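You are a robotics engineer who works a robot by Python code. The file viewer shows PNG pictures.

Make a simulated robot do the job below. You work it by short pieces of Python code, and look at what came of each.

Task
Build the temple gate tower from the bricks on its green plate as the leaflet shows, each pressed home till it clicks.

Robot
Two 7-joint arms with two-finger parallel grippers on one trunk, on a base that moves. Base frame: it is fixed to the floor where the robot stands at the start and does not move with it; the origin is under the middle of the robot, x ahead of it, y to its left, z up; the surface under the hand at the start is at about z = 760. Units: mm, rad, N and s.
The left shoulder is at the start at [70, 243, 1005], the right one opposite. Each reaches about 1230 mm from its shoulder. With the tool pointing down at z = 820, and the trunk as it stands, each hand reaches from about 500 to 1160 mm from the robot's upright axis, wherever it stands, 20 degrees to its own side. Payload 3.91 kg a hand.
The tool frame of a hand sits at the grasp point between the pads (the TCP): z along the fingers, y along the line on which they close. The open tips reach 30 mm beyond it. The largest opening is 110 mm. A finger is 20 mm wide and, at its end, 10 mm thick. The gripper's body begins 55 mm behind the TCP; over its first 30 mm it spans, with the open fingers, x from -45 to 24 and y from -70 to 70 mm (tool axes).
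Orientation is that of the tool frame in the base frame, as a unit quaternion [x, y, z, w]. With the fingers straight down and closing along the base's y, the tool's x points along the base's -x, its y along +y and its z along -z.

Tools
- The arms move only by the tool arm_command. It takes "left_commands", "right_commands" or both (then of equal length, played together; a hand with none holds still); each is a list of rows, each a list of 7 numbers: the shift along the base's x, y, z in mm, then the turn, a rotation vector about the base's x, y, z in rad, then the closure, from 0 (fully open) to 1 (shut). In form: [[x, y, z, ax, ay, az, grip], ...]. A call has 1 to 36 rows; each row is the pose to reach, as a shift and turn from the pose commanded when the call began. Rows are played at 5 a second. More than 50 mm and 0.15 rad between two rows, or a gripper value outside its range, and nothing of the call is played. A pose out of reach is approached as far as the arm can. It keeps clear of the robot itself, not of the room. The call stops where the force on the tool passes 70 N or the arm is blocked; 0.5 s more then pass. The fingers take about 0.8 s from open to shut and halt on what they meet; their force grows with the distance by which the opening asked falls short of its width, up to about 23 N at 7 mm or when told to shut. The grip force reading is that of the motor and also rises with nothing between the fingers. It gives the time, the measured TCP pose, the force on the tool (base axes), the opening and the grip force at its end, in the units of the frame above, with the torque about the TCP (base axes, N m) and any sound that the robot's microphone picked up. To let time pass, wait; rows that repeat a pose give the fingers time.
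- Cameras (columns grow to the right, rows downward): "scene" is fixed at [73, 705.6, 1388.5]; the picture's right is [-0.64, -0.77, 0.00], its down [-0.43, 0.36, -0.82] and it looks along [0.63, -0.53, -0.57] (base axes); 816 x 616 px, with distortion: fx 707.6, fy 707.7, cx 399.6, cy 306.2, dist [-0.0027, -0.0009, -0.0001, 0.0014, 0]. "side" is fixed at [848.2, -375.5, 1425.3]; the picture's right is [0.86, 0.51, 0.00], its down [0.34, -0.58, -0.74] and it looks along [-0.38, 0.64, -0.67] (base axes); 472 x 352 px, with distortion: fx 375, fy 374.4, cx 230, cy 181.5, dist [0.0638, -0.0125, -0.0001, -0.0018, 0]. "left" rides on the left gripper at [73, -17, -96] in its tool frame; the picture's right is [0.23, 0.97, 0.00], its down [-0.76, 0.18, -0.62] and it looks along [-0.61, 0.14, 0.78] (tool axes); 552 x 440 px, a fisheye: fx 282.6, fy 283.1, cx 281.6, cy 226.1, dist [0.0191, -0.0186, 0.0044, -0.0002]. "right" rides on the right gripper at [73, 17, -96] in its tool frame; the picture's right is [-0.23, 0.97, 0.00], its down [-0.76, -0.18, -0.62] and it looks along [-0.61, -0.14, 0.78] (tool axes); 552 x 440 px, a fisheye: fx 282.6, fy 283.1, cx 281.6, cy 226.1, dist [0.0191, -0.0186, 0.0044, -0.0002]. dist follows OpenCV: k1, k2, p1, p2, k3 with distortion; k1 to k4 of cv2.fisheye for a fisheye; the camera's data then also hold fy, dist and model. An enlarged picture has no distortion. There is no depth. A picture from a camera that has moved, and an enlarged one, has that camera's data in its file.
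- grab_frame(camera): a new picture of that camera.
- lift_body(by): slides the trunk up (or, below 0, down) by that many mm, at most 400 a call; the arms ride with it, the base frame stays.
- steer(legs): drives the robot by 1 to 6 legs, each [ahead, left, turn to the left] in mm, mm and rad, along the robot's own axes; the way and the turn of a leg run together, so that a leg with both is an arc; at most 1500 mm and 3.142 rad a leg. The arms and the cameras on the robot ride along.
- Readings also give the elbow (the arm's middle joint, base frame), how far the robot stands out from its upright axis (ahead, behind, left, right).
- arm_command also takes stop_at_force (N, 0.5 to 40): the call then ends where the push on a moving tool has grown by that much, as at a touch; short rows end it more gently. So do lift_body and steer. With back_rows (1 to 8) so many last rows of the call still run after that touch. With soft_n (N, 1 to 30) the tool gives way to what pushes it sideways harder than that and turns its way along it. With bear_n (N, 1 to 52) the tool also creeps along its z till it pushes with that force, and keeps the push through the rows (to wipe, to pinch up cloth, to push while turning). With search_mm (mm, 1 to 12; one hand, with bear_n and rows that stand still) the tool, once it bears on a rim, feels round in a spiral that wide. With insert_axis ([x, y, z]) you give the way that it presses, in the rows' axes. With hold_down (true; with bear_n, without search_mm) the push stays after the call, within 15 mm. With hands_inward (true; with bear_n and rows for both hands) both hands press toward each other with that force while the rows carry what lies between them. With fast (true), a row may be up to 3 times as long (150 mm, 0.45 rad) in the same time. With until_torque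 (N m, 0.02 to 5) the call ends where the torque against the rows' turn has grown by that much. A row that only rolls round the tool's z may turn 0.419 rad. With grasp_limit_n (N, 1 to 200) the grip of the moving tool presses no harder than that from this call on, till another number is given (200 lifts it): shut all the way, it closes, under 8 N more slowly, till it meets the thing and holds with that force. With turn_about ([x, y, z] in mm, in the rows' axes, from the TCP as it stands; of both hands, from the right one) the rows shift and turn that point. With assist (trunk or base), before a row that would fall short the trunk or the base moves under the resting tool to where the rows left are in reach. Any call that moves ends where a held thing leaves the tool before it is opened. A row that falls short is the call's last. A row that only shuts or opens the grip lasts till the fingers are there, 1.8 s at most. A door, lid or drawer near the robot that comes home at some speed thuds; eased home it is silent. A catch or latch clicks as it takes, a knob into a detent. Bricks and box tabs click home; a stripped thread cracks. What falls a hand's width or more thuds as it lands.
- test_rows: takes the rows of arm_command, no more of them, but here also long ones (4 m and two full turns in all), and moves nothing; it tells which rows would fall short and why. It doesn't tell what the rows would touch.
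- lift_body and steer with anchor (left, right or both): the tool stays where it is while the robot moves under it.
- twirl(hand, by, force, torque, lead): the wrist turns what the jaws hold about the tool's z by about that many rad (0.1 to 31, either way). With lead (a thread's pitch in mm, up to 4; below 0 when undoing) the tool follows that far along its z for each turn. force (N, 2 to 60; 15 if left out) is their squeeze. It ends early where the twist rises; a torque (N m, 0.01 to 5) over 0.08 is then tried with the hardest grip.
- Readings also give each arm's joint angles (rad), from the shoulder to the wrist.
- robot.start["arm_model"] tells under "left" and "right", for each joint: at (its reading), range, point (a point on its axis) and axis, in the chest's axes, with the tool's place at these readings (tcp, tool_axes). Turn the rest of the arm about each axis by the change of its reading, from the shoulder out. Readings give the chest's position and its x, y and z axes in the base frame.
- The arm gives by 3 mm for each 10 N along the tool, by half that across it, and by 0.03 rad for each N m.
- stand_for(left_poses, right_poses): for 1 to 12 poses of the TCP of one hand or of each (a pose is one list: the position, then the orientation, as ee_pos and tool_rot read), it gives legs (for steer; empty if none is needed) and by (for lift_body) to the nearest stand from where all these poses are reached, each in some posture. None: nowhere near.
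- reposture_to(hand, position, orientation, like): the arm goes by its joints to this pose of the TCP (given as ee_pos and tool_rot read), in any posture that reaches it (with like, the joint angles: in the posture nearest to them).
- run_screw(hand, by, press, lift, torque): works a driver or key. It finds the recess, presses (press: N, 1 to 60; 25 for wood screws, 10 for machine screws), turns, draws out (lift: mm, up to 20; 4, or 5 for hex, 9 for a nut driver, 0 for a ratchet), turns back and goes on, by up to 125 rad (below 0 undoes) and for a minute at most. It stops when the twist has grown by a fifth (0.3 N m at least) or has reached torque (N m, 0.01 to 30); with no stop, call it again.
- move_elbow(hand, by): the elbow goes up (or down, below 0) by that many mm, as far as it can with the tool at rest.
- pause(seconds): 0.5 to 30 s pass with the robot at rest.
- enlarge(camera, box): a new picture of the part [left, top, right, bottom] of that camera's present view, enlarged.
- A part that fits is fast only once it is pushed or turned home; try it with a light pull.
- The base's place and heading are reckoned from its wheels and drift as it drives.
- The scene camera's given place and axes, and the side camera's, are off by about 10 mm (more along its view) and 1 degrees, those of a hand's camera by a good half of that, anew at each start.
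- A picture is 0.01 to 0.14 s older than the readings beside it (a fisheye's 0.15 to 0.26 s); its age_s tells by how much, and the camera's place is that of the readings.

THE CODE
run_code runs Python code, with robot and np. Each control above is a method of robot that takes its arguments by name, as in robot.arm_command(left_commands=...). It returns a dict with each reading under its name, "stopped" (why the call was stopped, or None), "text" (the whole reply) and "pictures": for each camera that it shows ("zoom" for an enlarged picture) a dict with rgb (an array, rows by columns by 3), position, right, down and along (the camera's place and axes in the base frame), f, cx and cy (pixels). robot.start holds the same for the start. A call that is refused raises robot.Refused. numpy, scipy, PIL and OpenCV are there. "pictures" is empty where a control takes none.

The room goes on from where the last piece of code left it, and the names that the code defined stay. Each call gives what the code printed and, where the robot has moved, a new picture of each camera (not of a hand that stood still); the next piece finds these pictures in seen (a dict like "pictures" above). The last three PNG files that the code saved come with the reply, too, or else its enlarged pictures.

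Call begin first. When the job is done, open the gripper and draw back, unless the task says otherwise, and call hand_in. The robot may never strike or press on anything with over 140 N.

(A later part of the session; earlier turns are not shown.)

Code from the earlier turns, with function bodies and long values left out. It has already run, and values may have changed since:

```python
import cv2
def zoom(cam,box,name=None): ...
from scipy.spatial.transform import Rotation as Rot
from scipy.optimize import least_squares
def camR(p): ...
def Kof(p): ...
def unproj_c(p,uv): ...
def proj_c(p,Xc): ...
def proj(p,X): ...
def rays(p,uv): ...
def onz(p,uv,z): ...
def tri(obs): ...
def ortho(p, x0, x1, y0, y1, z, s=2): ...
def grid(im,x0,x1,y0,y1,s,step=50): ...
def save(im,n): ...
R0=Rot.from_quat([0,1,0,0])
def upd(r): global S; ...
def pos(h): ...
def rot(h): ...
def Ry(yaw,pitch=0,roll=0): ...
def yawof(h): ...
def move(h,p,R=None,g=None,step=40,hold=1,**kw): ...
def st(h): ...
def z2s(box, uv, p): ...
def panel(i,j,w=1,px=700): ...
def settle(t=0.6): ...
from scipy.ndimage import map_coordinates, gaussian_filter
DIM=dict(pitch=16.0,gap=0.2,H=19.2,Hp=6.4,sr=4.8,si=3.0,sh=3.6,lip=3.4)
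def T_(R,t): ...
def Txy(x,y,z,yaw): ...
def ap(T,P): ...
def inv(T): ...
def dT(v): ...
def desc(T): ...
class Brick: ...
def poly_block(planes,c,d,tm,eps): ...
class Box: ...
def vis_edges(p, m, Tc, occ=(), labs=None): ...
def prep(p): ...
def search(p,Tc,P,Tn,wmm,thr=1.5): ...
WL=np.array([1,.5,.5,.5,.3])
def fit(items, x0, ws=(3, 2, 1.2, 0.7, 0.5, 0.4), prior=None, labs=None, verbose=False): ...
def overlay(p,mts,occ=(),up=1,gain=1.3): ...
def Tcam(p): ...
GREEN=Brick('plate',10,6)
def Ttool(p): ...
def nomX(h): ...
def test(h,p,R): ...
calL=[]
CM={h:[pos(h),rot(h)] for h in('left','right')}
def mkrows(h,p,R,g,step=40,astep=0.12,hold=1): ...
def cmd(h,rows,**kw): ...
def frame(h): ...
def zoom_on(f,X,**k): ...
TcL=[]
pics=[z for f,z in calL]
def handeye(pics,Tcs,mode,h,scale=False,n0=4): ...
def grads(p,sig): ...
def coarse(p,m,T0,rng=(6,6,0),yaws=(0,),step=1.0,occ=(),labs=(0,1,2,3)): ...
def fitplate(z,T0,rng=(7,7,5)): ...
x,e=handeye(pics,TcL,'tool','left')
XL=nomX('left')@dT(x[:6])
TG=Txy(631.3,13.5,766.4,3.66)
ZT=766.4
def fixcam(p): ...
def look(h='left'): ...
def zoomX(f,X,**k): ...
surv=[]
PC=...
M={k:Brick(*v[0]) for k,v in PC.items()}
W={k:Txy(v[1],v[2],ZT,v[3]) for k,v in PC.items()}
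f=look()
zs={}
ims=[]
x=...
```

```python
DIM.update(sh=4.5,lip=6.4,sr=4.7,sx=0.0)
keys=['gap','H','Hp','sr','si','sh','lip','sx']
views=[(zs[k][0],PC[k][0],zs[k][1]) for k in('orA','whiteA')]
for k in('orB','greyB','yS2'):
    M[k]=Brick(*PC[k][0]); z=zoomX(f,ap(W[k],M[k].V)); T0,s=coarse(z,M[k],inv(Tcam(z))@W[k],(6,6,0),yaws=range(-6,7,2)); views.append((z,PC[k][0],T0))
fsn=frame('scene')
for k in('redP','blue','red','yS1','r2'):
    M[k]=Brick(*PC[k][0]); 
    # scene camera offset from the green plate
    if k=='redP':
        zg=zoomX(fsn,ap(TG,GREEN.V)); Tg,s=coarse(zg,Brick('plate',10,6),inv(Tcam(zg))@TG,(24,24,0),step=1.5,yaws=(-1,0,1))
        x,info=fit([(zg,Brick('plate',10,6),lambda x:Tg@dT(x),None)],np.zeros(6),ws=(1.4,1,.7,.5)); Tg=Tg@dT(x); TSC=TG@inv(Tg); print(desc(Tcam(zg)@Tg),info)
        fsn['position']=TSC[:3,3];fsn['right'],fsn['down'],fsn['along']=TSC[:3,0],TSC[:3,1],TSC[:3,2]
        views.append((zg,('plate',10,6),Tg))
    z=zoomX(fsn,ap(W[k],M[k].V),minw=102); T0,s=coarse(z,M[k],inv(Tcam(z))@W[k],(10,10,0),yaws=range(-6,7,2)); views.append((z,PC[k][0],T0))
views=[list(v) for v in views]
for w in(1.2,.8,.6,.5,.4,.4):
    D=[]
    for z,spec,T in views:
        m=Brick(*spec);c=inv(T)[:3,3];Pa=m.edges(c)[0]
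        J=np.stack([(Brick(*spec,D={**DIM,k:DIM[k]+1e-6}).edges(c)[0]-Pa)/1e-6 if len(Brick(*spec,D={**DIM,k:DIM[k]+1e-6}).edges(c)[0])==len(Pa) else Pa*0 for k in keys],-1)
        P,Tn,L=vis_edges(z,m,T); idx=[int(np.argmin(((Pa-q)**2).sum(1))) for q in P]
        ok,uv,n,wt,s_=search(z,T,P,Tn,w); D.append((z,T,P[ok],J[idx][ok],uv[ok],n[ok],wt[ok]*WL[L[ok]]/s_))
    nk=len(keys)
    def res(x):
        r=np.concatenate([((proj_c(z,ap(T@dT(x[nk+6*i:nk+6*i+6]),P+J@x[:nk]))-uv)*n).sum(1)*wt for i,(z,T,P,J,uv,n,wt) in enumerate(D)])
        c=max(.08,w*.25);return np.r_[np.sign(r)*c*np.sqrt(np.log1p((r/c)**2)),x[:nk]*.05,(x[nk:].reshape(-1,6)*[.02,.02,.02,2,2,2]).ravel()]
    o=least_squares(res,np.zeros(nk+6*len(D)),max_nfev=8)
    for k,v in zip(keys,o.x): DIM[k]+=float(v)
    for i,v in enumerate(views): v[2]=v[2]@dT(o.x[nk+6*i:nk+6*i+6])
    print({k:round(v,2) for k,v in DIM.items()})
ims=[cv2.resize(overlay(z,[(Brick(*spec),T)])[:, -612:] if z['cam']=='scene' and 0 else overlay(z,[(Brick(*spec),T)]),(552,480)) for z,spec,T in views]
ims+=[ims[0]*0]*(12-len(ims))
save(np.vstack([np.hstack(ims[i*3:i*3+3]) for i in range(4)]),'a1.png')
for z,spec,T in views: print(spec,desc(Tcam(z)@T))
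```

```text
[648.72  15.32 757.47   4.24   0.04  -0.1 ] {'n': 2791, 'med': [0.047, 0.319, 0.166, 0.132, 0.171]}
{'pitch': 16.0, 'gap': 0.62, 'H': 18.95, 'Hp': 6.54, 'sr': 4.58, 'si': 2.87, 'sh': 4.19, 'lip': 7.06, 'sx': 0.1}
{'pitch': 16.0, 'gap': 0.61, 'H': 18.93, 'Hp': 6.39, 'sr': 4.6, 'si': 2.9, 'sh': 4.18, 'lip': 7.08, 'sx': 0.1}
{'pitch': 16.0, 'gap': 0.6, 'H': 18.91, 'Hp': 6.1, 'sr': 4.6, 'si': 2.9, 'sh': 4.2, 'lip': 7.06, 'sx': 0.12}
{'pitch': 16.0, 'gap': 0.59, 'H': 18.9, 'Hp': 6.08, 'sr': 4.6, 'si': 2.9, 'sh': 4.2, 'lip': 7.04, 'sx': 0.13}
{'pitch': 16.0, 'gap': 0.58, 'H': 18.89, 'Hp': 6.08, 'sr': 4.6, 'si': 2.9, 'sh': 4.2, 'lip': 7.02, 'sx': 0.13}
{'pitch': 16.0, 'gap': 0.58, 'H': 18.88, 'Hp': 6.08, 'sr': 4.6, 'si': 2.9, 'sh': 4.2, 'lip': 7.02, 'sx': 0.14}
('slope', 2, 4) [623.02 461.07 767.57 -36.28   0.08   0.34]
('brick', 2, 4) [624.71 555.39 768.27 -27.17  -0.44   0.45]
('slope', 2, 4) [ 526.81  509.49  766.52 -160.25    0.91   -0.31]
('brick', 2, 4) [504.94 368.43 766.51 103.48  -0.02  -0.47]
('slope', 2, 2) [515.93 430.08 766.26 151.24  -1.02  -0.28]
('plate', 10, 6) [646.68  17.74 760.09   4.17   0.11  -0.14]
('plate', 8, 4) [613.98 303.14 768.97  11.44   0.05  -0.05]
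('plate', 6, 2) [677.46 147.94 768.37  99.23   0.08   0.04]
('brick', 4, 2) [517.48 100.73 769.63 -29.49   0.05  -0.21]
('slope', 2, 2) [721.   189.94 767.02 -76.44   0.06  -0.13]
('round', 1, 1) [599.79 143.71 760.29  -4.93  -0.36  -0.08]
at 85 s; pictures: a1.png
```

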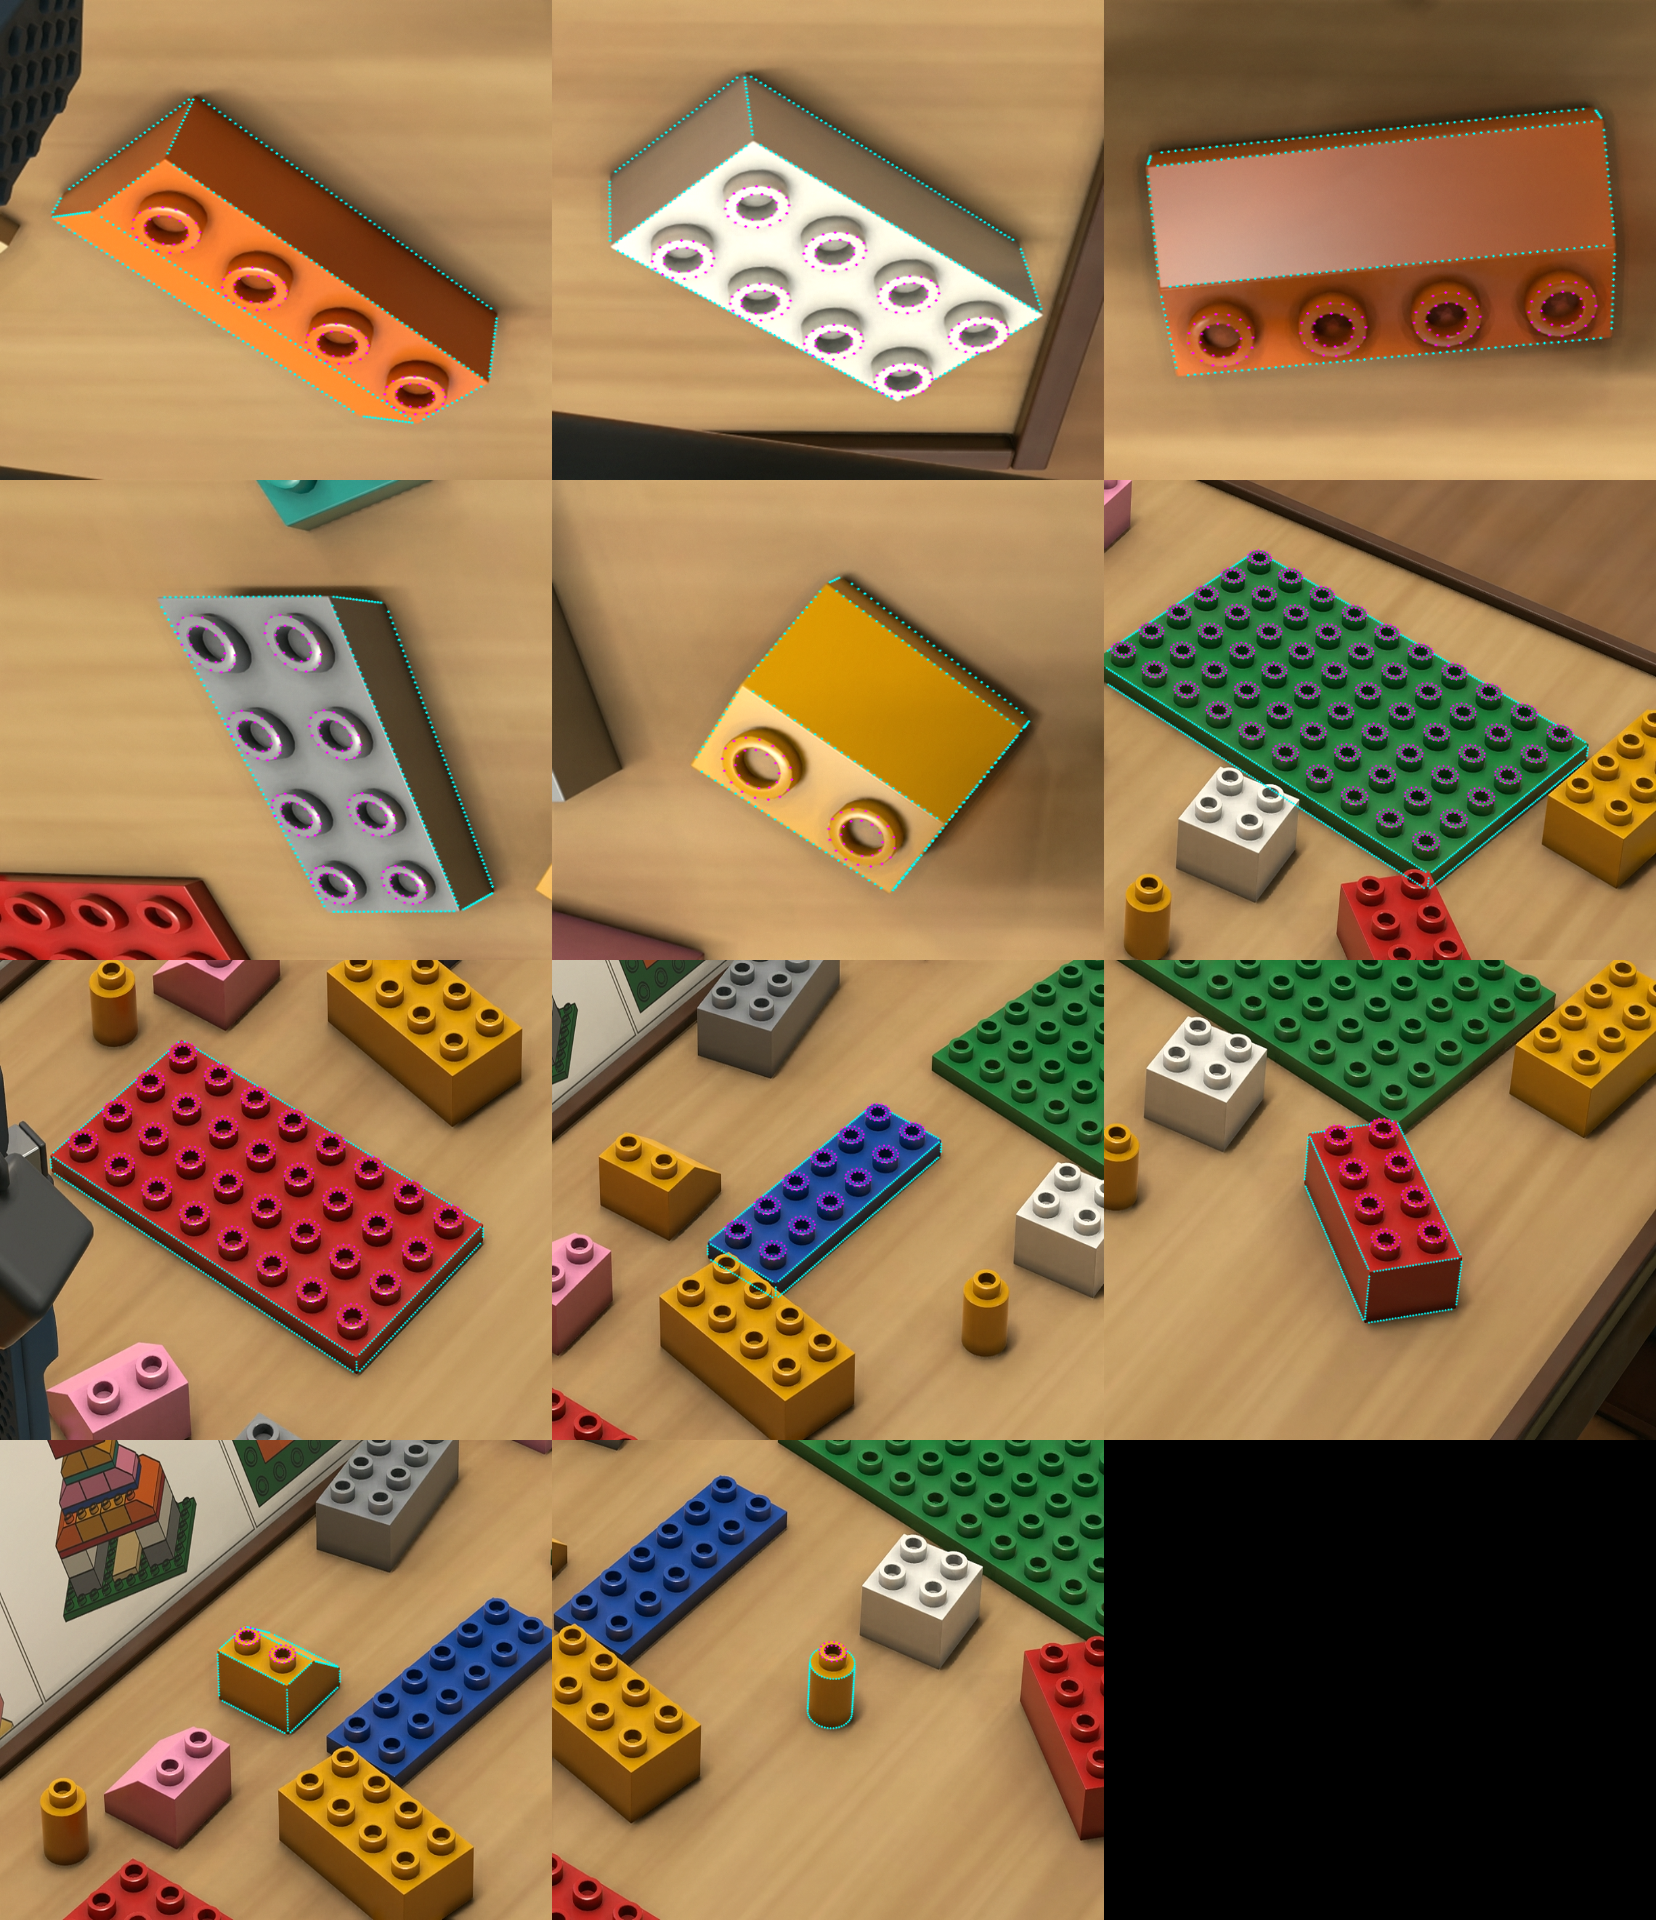

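```python
DIM.update(gap=0.55,H=19.0,Hp=6.2,sr=4.6,si=2.9,sh=4.25,lip=7.0,sx=0.1)
GREEN=Brick('plate',10,6); M={k:Brick(*v[0]) for k,v in PC.items()}
for i,(f_,z) in enumerate(calL):
    T0=TcL[i];x,info=fit([(z,GREEN,lambda x:T0@dT(x),None)],np.zeros(6),ws=(1,.7,.5,.4));TcL[i]=T0@dT(x)
print(info)
for mode in('cam','cm'): handeye(pics,TcL,mode,'left',True)
handeye(pics,TcL,'tool','left',True)
x,e=handeye(pics,TcL,'tool','left'); XL=nomX('left')@dT(x[:6]); print(desc(XL))
move('left',(540,215,860),Ry(0),g=1,hold=3); f=look(); st('left')
tipV=np.array([[x,y,z] for x in(-10,10) for y in(-10,0,10) for z in(20,30)],float)
z=zoomX(f,ap(Ttool(f),tipV)); im=np.clip(z['rgb']*2.0,0,255).astype(np.uint8)
for u in proj_c(z,ap(inv(XL),tipV)): cv2.circle(im,(int(u[0]),int(u[1])),2,(255,0,0),-1)
save(im,'a1.png')
move('left',(540,215,808),Ry(0))
for i in range(1):
    r=move('left',(540,215,790),Ry(0),step=2,stop_at_force=2); print(r['text']); settle(); st('left')
f=look()
```

```text
{'n': 2560, 'med': [0.073, None, 0.085, 0.053, 0.181]}
cam X [ -3.19  -1.11 -15.09] [-0.06  0.4  -0.63] plate [630.72  13.22 769.61   4.18  -0.08   0.01] scale -0.001 rms [0.36 0.43 0.79 0.3  0.31 0.09] [ 23.19 -19.62  -0.  ]
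cm X [ -1.28  -1.94 -13.08] [-0.12 -0.14  0.09] plate [631.14  12.89 766.98   3.72  -0.12  -0.11] scale -0.0014 rms [0.33 0.48 0.29 0.41 0.28 0.38] [ 23.72 -18.62  -0.  ]
tool X [ -1.9   -2.58 -10.95] [-0.03  0.06 -0.13] plate [631.56  13.33 767.86   3.72  -0.04  -0.02] scale -0.0108 rms [0.54 0.54 0.54 0.27 0.28 0.19] [ 23.14 -18.43  -0.  ]
tool X [ -1.88  -2.45 -12.25] [-0.02  0.05 -0.13] plate [631.3   13.5  766.59   3.71  -0.03  -0.02] scale -0.0 rms [0.56 0.56 0.66 0.28 0.28 0.19] [ 23.18 -18.78  -0.  ]
[  81.88  -21.01 -104.05   76.61   -0.14  -38.62]
left pos [538.9 215.7 860.6] rv [ 0.34 -0.11 -0.11] F [0.1, -0.6, 0.2] T [0.0, -0.04, -0.01] w 0.0 16.9
STOPPED: stopped in row 8 (left hand): the force on the tool changed by as much as was asked; the commanded pose now lies on the row's line, as far along as the tool got
time: 91.2
left_ee_pos: [540.6, 215.9, 797.7]
left_tool_rot: [0.001, 1.0, 0.003, 0.0]
left_force: [-0.4, 0.5, 1.2]
left_torque: [0.01, -0.02, -0.01]
left_grip_width: 0.0
left_grip_force: 16.9
left_joint angles: [1.756, 1.03, -1.812, 2.365, 1.569, -1.449, 1.323]
left_elbow: [377.3, 689.0, 1055.4]
right_ee_pos: [619.3, -201.9, 882.2]
right_tool_rot: [-0.036, 0.843, 0.536, -0.021]
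right_force: [0.2, 0.3, 0.2]
right_torque: [0.0, -0.02, -0.02]
right_grip_width: 110.2
right_grip_force: 0.1
right_joint angles: [1.215, 1.21, -1.239, 2.124, -0.745, 0.89, -2.669]
right_elbow: [283.0, -737.9, 942.6]
left joints allow a turn about the tool's z of: [4.189, -1.571]
trunk travel left (down, up): [-451.0, 489.0]
robot x, y, heading: [3.1, 0.7, 0.006]
stands out: [704.0, 270.0, 771.0, 826.0]
chest position: [7.6, -1.2, 1005.9]
chest axes: [[1.0, 0.0, -0.0075], [0.0, 1.0, 0.0007], [0.0075, -0.0007, 1.0]]
stopped in row 8 (left hand): the force on the tool changed by as much as was asked; the commanded pose now lies on the row's line, as far along as the tool got
left pos [540.6 215.9 797.7] rv [ 0.34 -0.11 -0.11] F [1.0, 0.2, 0.8] T [-0.01, 0.01, 0.0] w 0.0 17.0
at 92 s; pictures: scene, left, side, a1.png
```

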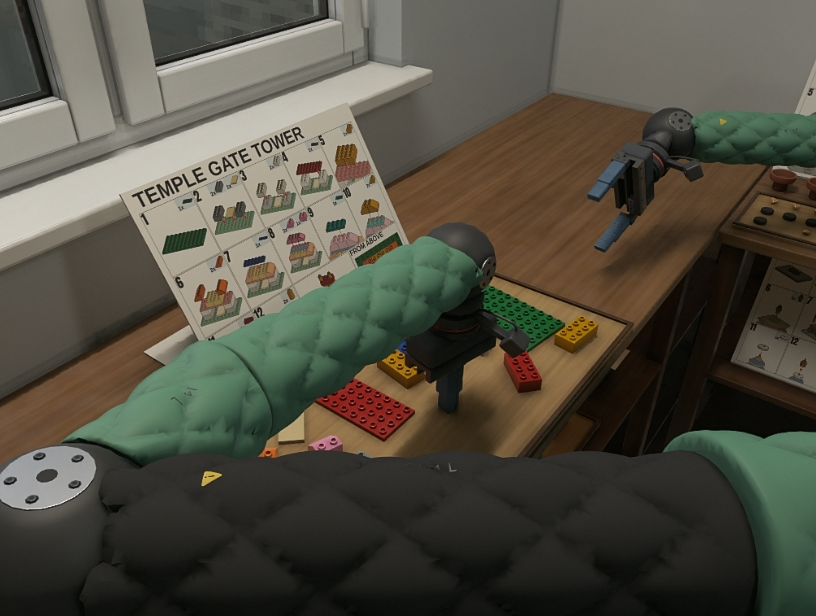

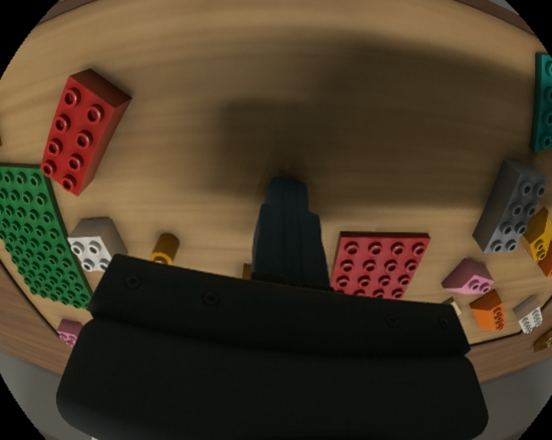

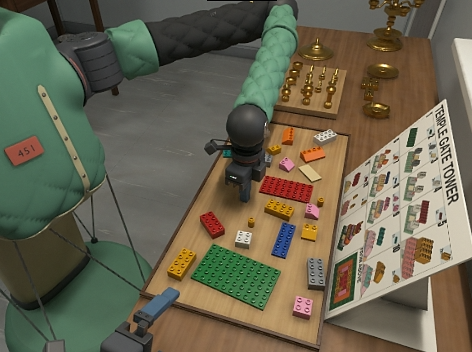

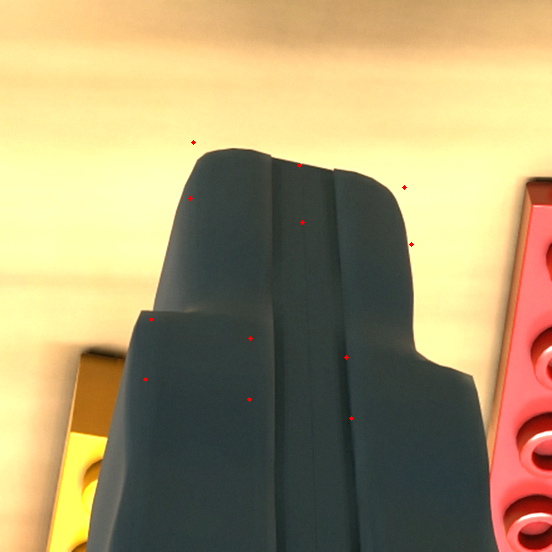

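```python
ZT=767.0
move('left',(540,215,880),Ry(0))
fsd=frame('side'); zg=zoomX(fsd,ap(TG,GREEN.V)); Tg,s=coarse(zg,GREEN,inv(Tcam(zg))@TG,(24,24,0),step=1.5,yaws=(-1,0,1))
x,info=fit([(zg,GREEN,lambda x:Tg@dT(x),None)],np.zeros(6),ws=(1.4,1,.7,.5)); Tg=Tg@dT(x); TSD=TG@inv(Tg); print(desc(Tcam(zg)@Tg),info)
fsd['position']=TSD[:3,3];fsd['right'],fsd['down'],fsd['along']=TSD[:3,0],TSD[:3,1],TSD[:3,2]
A=tri([(fsn,(121,194)),(fsd,(446,99))]); B=onz(fsn,[(231,401)],760)[0]; C=onz(fsd,[(327,320)],760)[0]; print(A,B,C,onz(fsn,[(416,271)],770))
n=np.cross(C-B,A-B);n/=np.linalg.norm(n); n*=-np.sign(n[0]); print(n); LEAF=(n,B)
def leafclear(p,R):
    pts=np.array([[x,y,z] for x in(-45,24) for y in(-70,70) for z in(-55,-85)]+[[x,y,z] for x in(-10,10) for y in(-65,65) for z in(30,)]+[[x,y,-110] for x in(-55,105) for y in(-55,55)],float)
    return ((R.apply(pts)+p-LEAF[1])@LEAF[0]).round(0)
print(leafclear(np.array([773,93,803]),Ry(20)))
print(leafclear(np.array([778,10,803]),Ry(14)))
```

```text
[630.2   12.37 763.03   4.2   -0.04   0.13] {'n': 2914, 'med': [0.02, 0.045, 0.196, 0.061, 0.047]}
[ 877.22  456.57 1023.77] [742.76 422.6  760.  ] [824.24  19.95 760.  ] [[815.02  28.57 770.  ]]
[-0.87 -0.18  0.46]
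[ 29.  43.  47.  61.  89. 103. 107. 121.  20.  37.  38.  55.  47.  62. 187. 202.]
[ 45.  59.  50.  64. 106. 120. 111. 125.  37.  42.  54.  59.  62.  67. 204. 208.]
at 93 s; pictures: scene, left, side, 225_zoom.png
```

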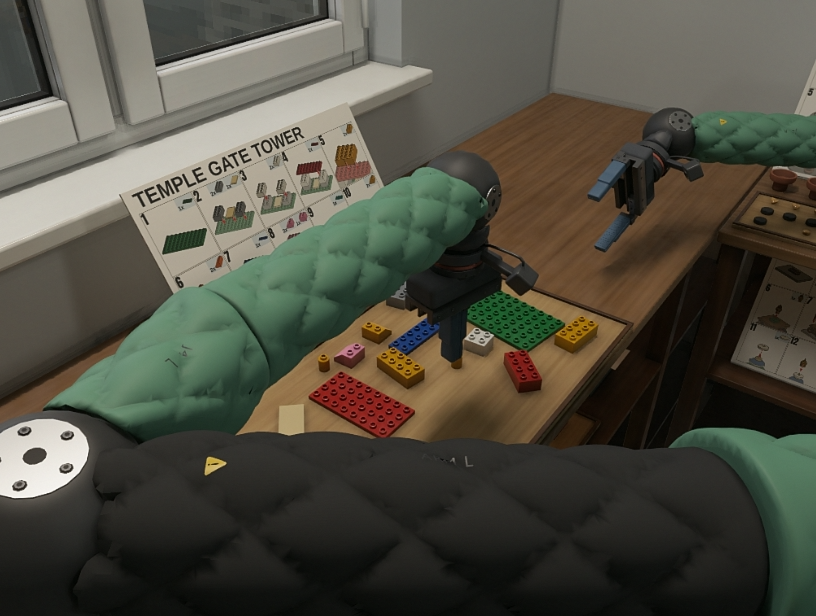

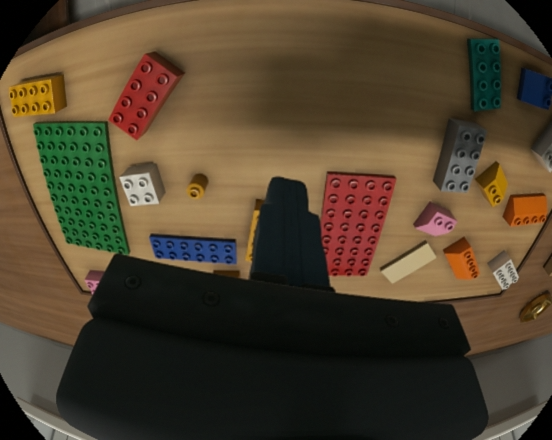

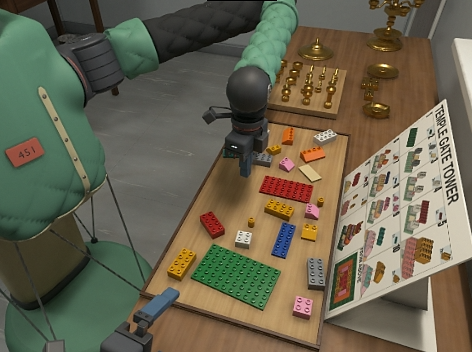

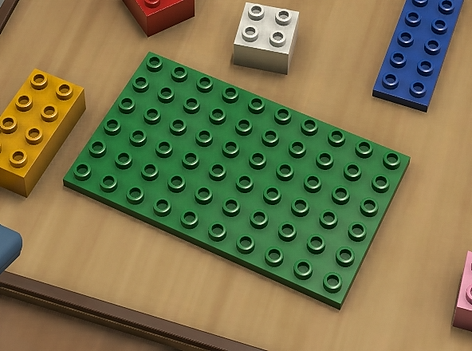

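```python
h='left'; XLi=inv(XL)
def fing_occ(w,mg=0.8):
    o=[]
    for s in(-1,1):
        lo,hi=sorted([s*(w/2-0.2),s*(w/2+10+mg)]); o.append((Box([-10-mg,lo,-2],[10+mg,hi,30+mg]),XLi))
        lo,hi=sorted([s*(w/2-0.2),s*(w/2+17+mg)]); o.append((Box([-11-mg,lo,-60],[11+mg,hi,3]),XLi))
    o.append((Box([-45,-72,-90],[26,72,-53]),XLi))
    return o
def gw(w): return float(np.clip(1-w/110,0,1))
FLIP=T_(R0,[0,0,0])
def relmove(D,g=None,**kw):
    # D: wanted tool pose expressed in the present tool frame; applied to the commanded pose
    Rm=rot(h); p=CM[h][0]+Rm.apply(D[:3,3]); R=Rm*Rot.from_matrix(D[:3,:3])*Rm.inv()*CM[h][1]
    return move(h,p,R,g,**kw)
def tool_now(): return T_(rot(h),pos(h))
def cm_now(): return T_(CM[h][1],CM[h][0])
def goto(T,g=None,**kw): return move(h,T[:3,3],Rot.from_matrix(T[:3,:3]),g,**kw)
def locate(k,f=None,rng=(6,6,1),yaws=range(-6,7,2),name='a1.png'):
    f=f or look(); m=M[k]; occ=fing_occ(f['w'])
    z=zoomX(f,ap(W[k],m.V),margin=14)
    if m.kind=='round': yaws=(0,)
    T0,s=coarse(z,m,inv(Tcam(z))@W[k],rng,yaws=yaws,occ=occ)
    Tb=Tcam(z)@T0; zz=Tb[2,3]
    x,info=fit([(z,m,lambda x:T0@dT(x),lambda x:occ)],np.zeros(6),ws=(1.4,1,.7,.5,.4),prior=lambda x:np.r_[(x[2]+zz-ZT)*.3,x[3:]*[100,100,100 if m.kind=='round' else 0]])
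    Tc=T0@dT(x); Tb=Tcam(z)@Tc; d=desc(Tb); W[k]=Txy(*d[:4]); print(k,d,info,'score %.2f'%s)
    if name: save(overlay(z,[(m,Tc)],occ),name)
    return XL@Tc
def grasp_T(k,flip,tip,dx=0):
    # tool pose in the piece's frame: tips 'tip' mm above its underside
    return Txy(dx,0,tip+30,180 if flip else 0)@FLIP
def hover(k,flip=False,clear=8,up=42,zsafe=880):
    m=M[k]; G=W[k]@grasp_T(k,flip,up); g=gw(2*m.b+2*clear)
    if np.linalg.norm(G[:2,3]-pos(h)[:2])>15:
        if CM[h][0][2]<zsafe-1: move(h,[*CM[h][0][:2],zsafe],None,hold=0)
        G2=G.copy();G2[2,3]=max(zsafe,G[2,3]); goto(G2,g,hold=0)
    goto(G,g); return locate(k)
Tp=hover('greyA'); st(h); print(desc(Tp@grasp_T('greyA',False,6)))
```

```text
greyA [772.04  92.97 766.25  23.6   -0.17  -0.02] {'n': 557, 'med': [0.036, 0.098, 0.073, 0.048, 0.245]} score 1.57
left pos [772.5  92.4 838. ] rv [-0.12 -0.12 19.7 ] F [0.2, -0.1, 0.0] T [0.0, 0.02, -0.01] w 78.7 0.0
[ 0.41  0.78 35.75 -3.91 -0.09 -0.11]
at 97 s; pictures: scene, left, side, a1.png
```

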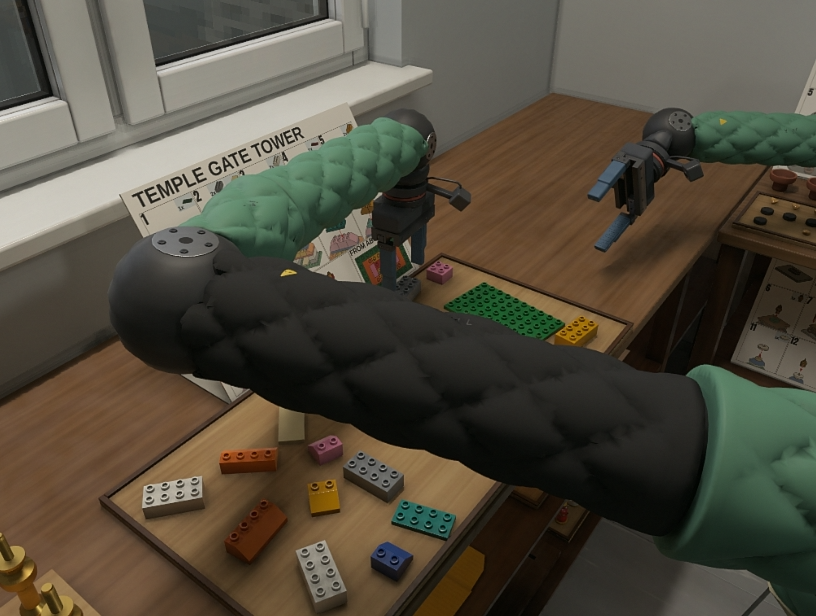

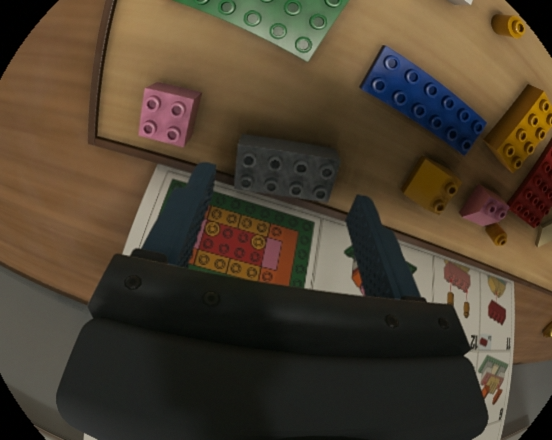

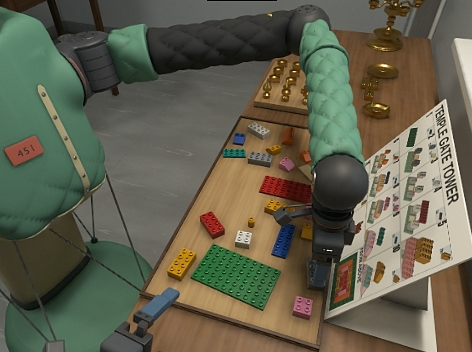

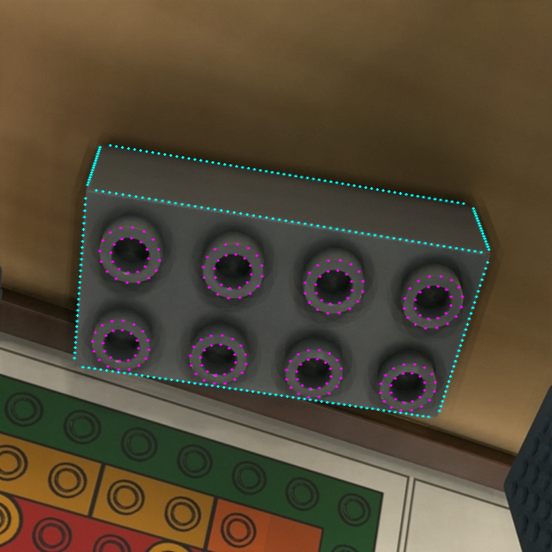

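```python
HELD={}
def inhand(k,T0=None,f=None,name='a2.png',rng=(3,3,3)):
    f=f or look(); m=M[k]; T0=HELD[k] if T0 is None else T0
    occ=fing_occ(2*m.b)
    z=zoomX(f,ap(Ttool(f)@T0,m.V),margin=10)
    T1,s=coarse(z,m,XLi@T0,rng,step=0.75,occ=occ)
    x,info=fit([(z,m,lambda x:T1@dT(x),lambda x:occ)],np.zeros(6),ws=(1.2,1,.7,.5,.4),prior=lambda x:x*[0,0,0,1,1,100 if m.kind=='round' else 1])
    HELD[k]=XL@T1@dT(x); print('in hand',k,desc(FLIP@HELD[k]),info,'w',f['w'])
    if name: save(overlay(z,[(m,T1@dT(x))],occ,gain=1.6),name)
    return HELD[k]
def pick(k,Tp,flip=False,tip=6,dx=0,lift=45):
    G=grasp_T(k,flip,tip,dx); D=Tp@G
    D1=Tp@grasp_T(k,flip,M[k].h+10,dx); c0=cm_now()
    relmove(D1,hold=0)
    r=relmove(inv(D1)@D,step=8,stop_at_force=4)
    if r['stopped']: st(h); return False
    cmd(h,[[0,0,0,0,0,0,gw(2*M[k].b+2)]]*2)
    cmd(h,[[0,0,0,0,0,0,1]]*4); st(h)
    move(h,CM[h][0]+[0,0,lift],None,step=15); 
    inhand(k,inv(G)); st(h); return True
pick('greyA',Tp)
```

```text
left pos [770.9  93.9 803.8] rv [ 0.12 -0.23 23.79] F [0.7, 0.3, 0.5] T [0.03, -0.01, 0.01] w 62.6 23.4
in hand greyA [ -0.55   0.11 -36.4    0.07   0.96   0.09] {'n': 503, 'med': [0.044, 0.033, 0.157, 0.125, 0.202]} w 62.6
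left pos [771.3  93.  848.1] rv [ 0.   -0.23 23.79] F [0.7, -0.7, 0.3] T [0.02, -0.01, 0.01] w 62.6 22.7
at 103 s; pictures: scene, left, side, a2.png
```

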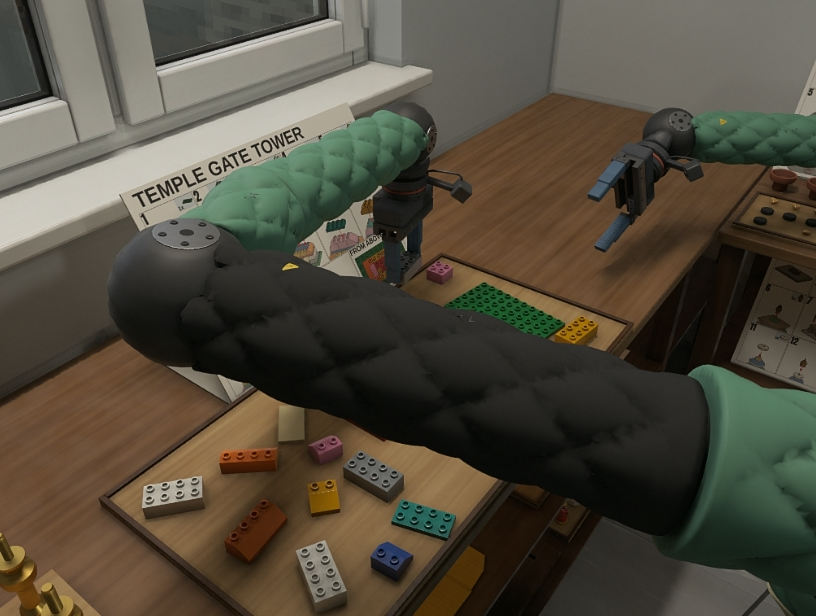

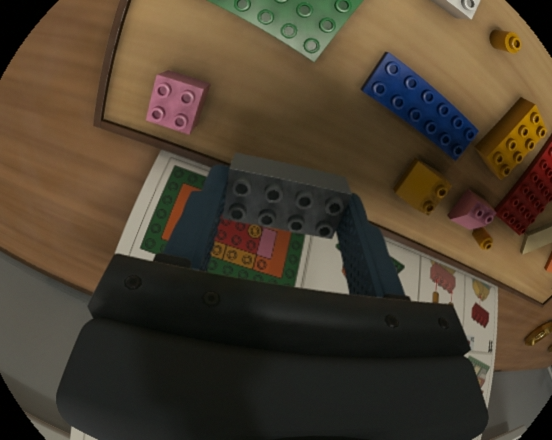

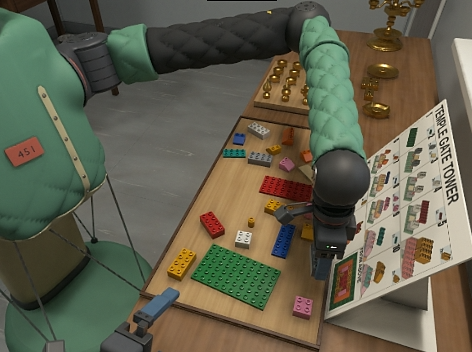

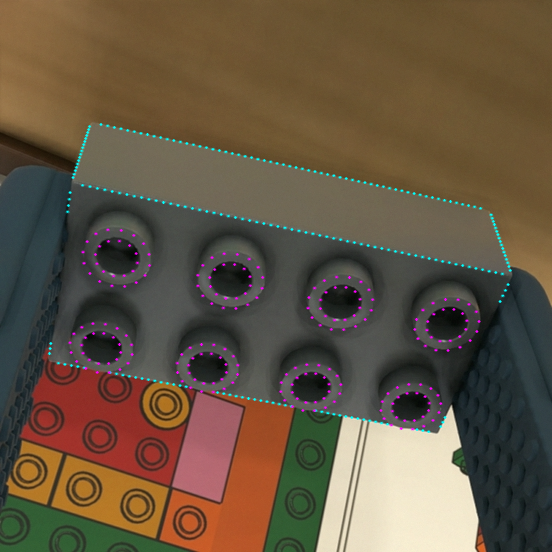

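```python
HB,HP=19.2,6.4
z1_=HP; z2_=z1_+HB; z3_=z2_+HB; z4_=z3_+HP; z5_=z4_+HB; z6_=z5_+HP; z7_=z6_+HB; z8_=z7_+HP; z9_=z8_+HB; z10_=z9_+HB
M['green']=GREEN
ASM={'green':np.eye(4)}
def asm_fit(f,T0=None,held=None,box=None,name='a1.png',rng=(3,3,2),extra=(),use=None):
    # returns plate frame in the camera
    global TG
    T0=inv(Tcam(f))@TG if T0 is None else T0
    occ=list(extra)
    if f['cam']=='left':
        occ+=fing_occ(2*M[held].b if held else f['w'])
        if held: occ.append((M[held],XLi@HELD[held]))
    if box is None: box=np.vstack([ap(T,M[k].V) for k,T in ASM.items()])
    z=zoomX(f,ap(Tcam(f)@T0,box),margin=4,maxw=240)
    ks=list(use or ASM)
    # coarse on the piece with most visible edges
    def others(k,T): return occ+[(M[j],T@ASM[j]) for j in ASM if j!=k]
    Ps=[];Ts=[];Ls=[]
    for k in ks:
        P,Tn,L=vis_edges(z,M[k],T0@ASM[k],others(k,T0)); Ps.append(ap(ASM[k],P));Ts.append(Tn@ASM[k][:3,:3].T);Ls.append(L)
    class U:
        def edges(s,c): return np.vstack(Ps),np.vstack(Ts),np.concatenate(Ls)
        def blocks(s,c,P): return np.zeros(len(P),bool)
    T1,s=coarse(z,U(),T0,rng,step=1.0,yaws=(-1,0,1))
    Ps=[];Ts=[];Ls=[]
    for k in ks:
        P,Tn,L=vis_edges(z,M[k],T1@ASM[k],others(k,T1)); Ps.append(ap(ASM[k],P));Ts.append(Tn@ASM[k][:3,:3].T);Ls.append(L)
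    x,info=fit([(z,U(),lambda x:T1@dT(x),None)],np.zeros(6),ws=(1.2,1,.7,.5,.4),prior=lambda x:x*[0,0,0,30,30,0])
    Tc=T1@dT(x); info['s']=round(s,2)
    if f['cam']=='left':
        d=desc(Tcam(f)@Tc); TG=Txy(d[0],d[1],ZT,d[3]); info['TG']=d
    if name:
        mts=[(M[k],Tc@T) for k,T in ASM.items()]
        if held and f['cam']=='left': mts.append((M[held],XLi@HELD[held])); occ=occ[:-1]
        save(overlay(z,mts,occ,gain=1.5,up=1.3),name)
    return Tc,info,z
def near(Tt,r=45):
    return np.array([[np.clip(Tt[0,3]+a,-80,80),b,zz] for a in(-r-15,r-10) for b in(-48,48) for zz in(Tt[2,3]-6,Tt[2,3]+15)])
def carry(k,Tt,up=9,zsafe=None):
    G=TG@Tt@Txy(0,0,up,0)@inv(HELD[k])
    zs=max(zsafe or 0,G[2,3]+25,CM[h][0][2],860)
    move(h,[*CM[h][0][:2],zs],None,hold=0)
    G2=G.copy();G2[2,3]=zs; goto(G2,hold=0)
    G2[2,3]=G[2,3]+6; goto(G2,step=15)
def measure(k,Tt,refit=False,rng=(3,3,2)):
    f=look()
    if refit: inhand(k,f=f,rng=(1.5,1.5,1.5))
    Tc,info,z=asm_fit(f,held=k,box=near(Tt),rng=rng)
    E=inv(XL@Tc@Tt)@HELD[k]   # held piece in its seat's frame
    print('piece rel. seat',desc(E),info); return XL@Tc,E
def align(k,Tt,up=9,n=3,tol=0.2,tilt=0.6):
    for i in range(n):
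        Tg,E=measure(k,Tt,refit=(i==0),rng=(5,5,3) if i==0 else (2,2,2)); d=desc(E)
        if M[k].kind=='round': d[3]=0
        if np.hypot(d[0],d[1])<tol and abs(d[3])<.25 and abs(d[2]-up)<1 and max(abs(d[4:]))<1: break
        if i==n-1: break
        # leave part of the measured tilt uncorrected (it is the noisiest part)
        Rk=Rot.from_euler('ZYX',[desc(E)[3] if M[k].kind=='round' else 0,d[4]*(1-tilt),d[5]*(1-tilt)],degrees=True)
        relmove(Tg@Tt@T_(Rk,[0,0,up])@inv(HELD[k]),step=6)
    return E
TT={'greyA':Txy(48,0,z1_,0)}
k='greyA'; carry(k,TT[k]); E=align(k,TT[k],n=4); st(h)
```

```text
in hand greyA [ -0.5    0.14 -36.57   0.07   1.13   0.16] {'n': 504, 'med': [0.046, 0.023, 0.186, 0.166, 0.173]} w 62.6
piece rel. seat [-1.21 -0.59 14.84 -0.14  0.27 -0.05] {'n': 1146, 'med': [0.06, None, 0.084, 0.074, 0.187], 's': np.float64(1.72), 'TG': array([632.06,  12.99, 766.65,   3.64,  -0.05,  -0.05])}
piece rel. seat [ 0.26 -0.2   9.25 -0.14  0.23 -0.03] {'n': 1066, 'med': [0.058, None, 0.086, 0.07, 0.194], 's': np.float64(1.71), 'TG': array([631.11,  13.4 , 765.77,   3.64,  -0.01,  -0.07])}
piece rel. seat [ 0.39 -0.41  8.8  -0.13 -0.04 -0.33] {'n': 1114, 'med': [0.052, None, 0.083, 0.066, 0.205], 's': np.float64(2.22), 'TG': array([631.1 ,  13.39, 765.77,   3.63,  -0.07,  -0.01])}
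piece rel. seat [-0.08  0.41  9.03  0.12 -0.19 -0.06] {'n': 1103, 'med': [0.055, None, 0.087, 0.072, 0.185], 's': np.float64(1.8), 'TG': array([631.39,  13.06, 766.75,   3.72,   0.07,   0.06])}
left pos [678.9  16.5 818.7] rv [-0.11 -1.26  3.78] F [0.0, -0.2, -0.4] T [-0.01, -0.02, 0.0] w 62.6 23.4
at 110 s; pictures: scene, left, side, a2.png, a1.png
```

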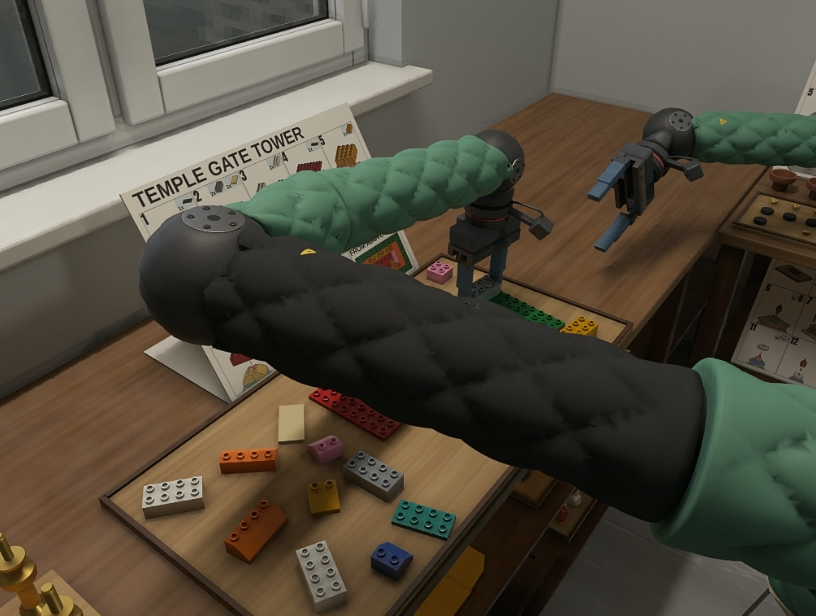

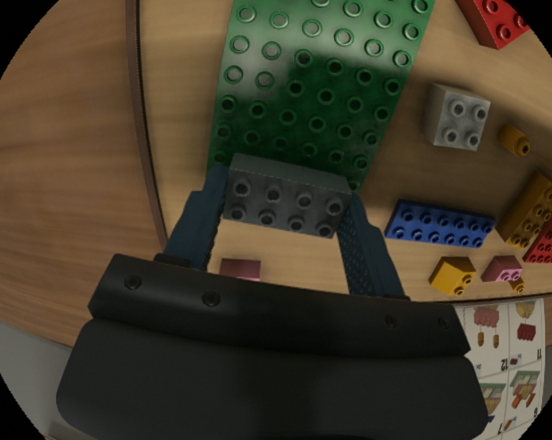

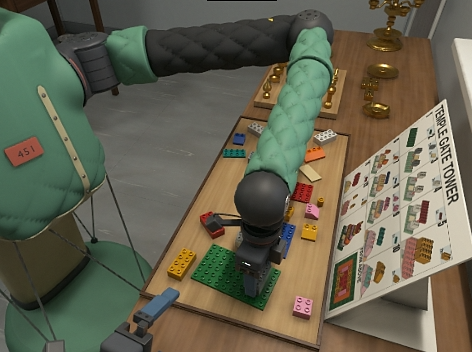

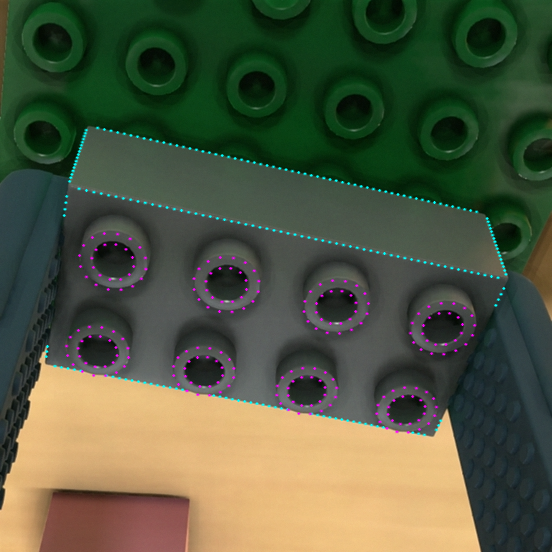

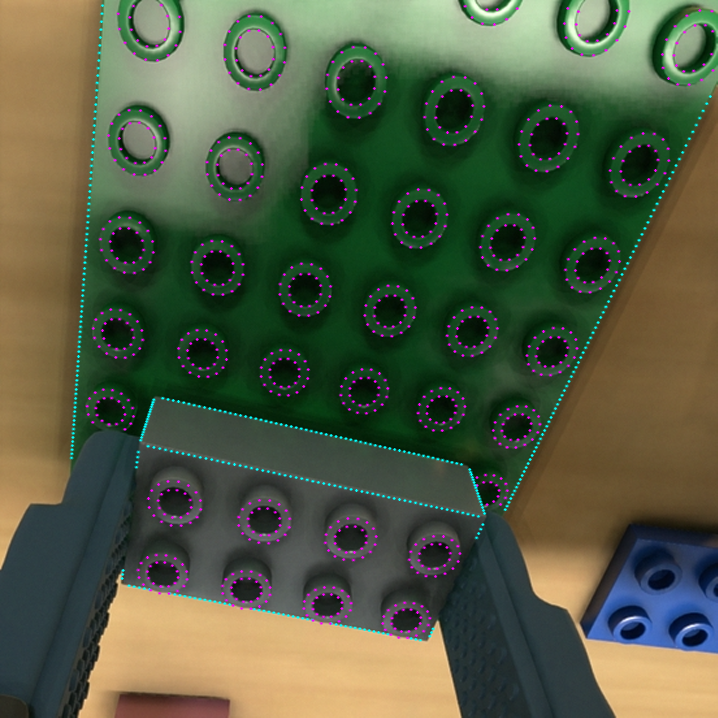

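```python
xr,e=None,None
XR=nomX('right')@dT(np.r_[-0.21,4.38,-9.16,np.radians([-0.06,-0.31,-0.61])])
def rframe():
    f=frame('right'); T=Ttool(f)@XR; f['position']=T[:3,3];f['right'],f['down'],f['along']=T[:3,0],T[:3,1],T[:3,2]; return f
def sframe(c='side'):
    f=frame(c); T=TSD if c=='side' else TSC; f['position']=T[:3,3];f['right'],f['down'],f['along']=T[:3,0],T[:3,1],T[:3,2]; return f
def upright(im,p):
    # turn a right-camera picture so that up is up
    return np.ascontiguousarray(np.rot90(im,1)) if p['cam']=='right' else im
def cross(k,Tt,E,cam='right',held=True,name='a3.png'):
    f=rframe() if cam=='right' else sframe(cam)
    Tl=inv(Tcam(f))@TG@Tt@E@inv(HELD[k]) if held else None
    def ex(Tl): return [(b,Tl) for b,_ in fing_occ(2*M[k].b,1.2)] if held else []
    box=np.vstack([ap(Tt@E,M[k].V*[1.8,1.3,1]),ap(Tt,M[k].V*[1.8,1.3,0]-[0,0,8])])
    T0=inv(Tcam(f))@TG
    Tc,info,z=asm_fit(f,T0,box=box,name=None,rng=(4,4,4),extra=ex(Tl)+[(M[k],T0@Tt@E)])
    T1=Tc@Tt@E; occ=[(M[j],Tc@ASM[j]) for j in ASM]+(ex(T1@inv(HELD[k])) if held else [])
    x,i2=fit([(z,M[k],lambda x:T1@dT(x),lambda x:occ)],np.zeros(6),ws=(1.5,1,.7,.5,.4),prior=lambda x:x*[.3,.3,.3,3,3,100 if M[k].kind=='round' else 3])
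    E2=E@dT(x); print(cam,'sees piece rel. seat',desc(E2),i2,info)
    im=np.hstack([upright(np.clip(z['rgb']*1.6,0,255).astype(np.uint8),z),upright(overlay(z,[(M[j],Tc@ASM[j]) for j in ASM]+[(M[k],Tc@Tt@E2)],ex(T1@inv(HELD[k])) if held else [],gain=1.6),z)])
    if name: save(cv2.resize(im,None,fx=1.3,fy=1.3,interpolation=cv2.INTER_CUBIC),name)
    return E2
cross(k,TT[k],E,'right',name='a1.png'); cross(k,TT[k],E,'side',name='a2.png')
```

```text
right sees piece rel. seat [-0.    0.28  8.77  0.18 -0.71 -0.21] {'n': 338, 'med': [0.052, 0.026, 0.106, 0.091, 0.125]} {'n': 1029, 'med': [0.034, 0.104, 0.065, 0.061, 0.066], 's': np.float64(2.05)}
side sees piece rel. seat [ 0.21  0.28  8.91 -0.26 -1.28 -0.59] {'n': 37, 'med': [0.03, 0.028, None, None, None]} {'n': 1762, 'med': [0.037, 0.096, 0.127, 0.053, 0.06], 's': np.float64(3.42)}
at 110 s; pictures: a1.png, a2.png
```

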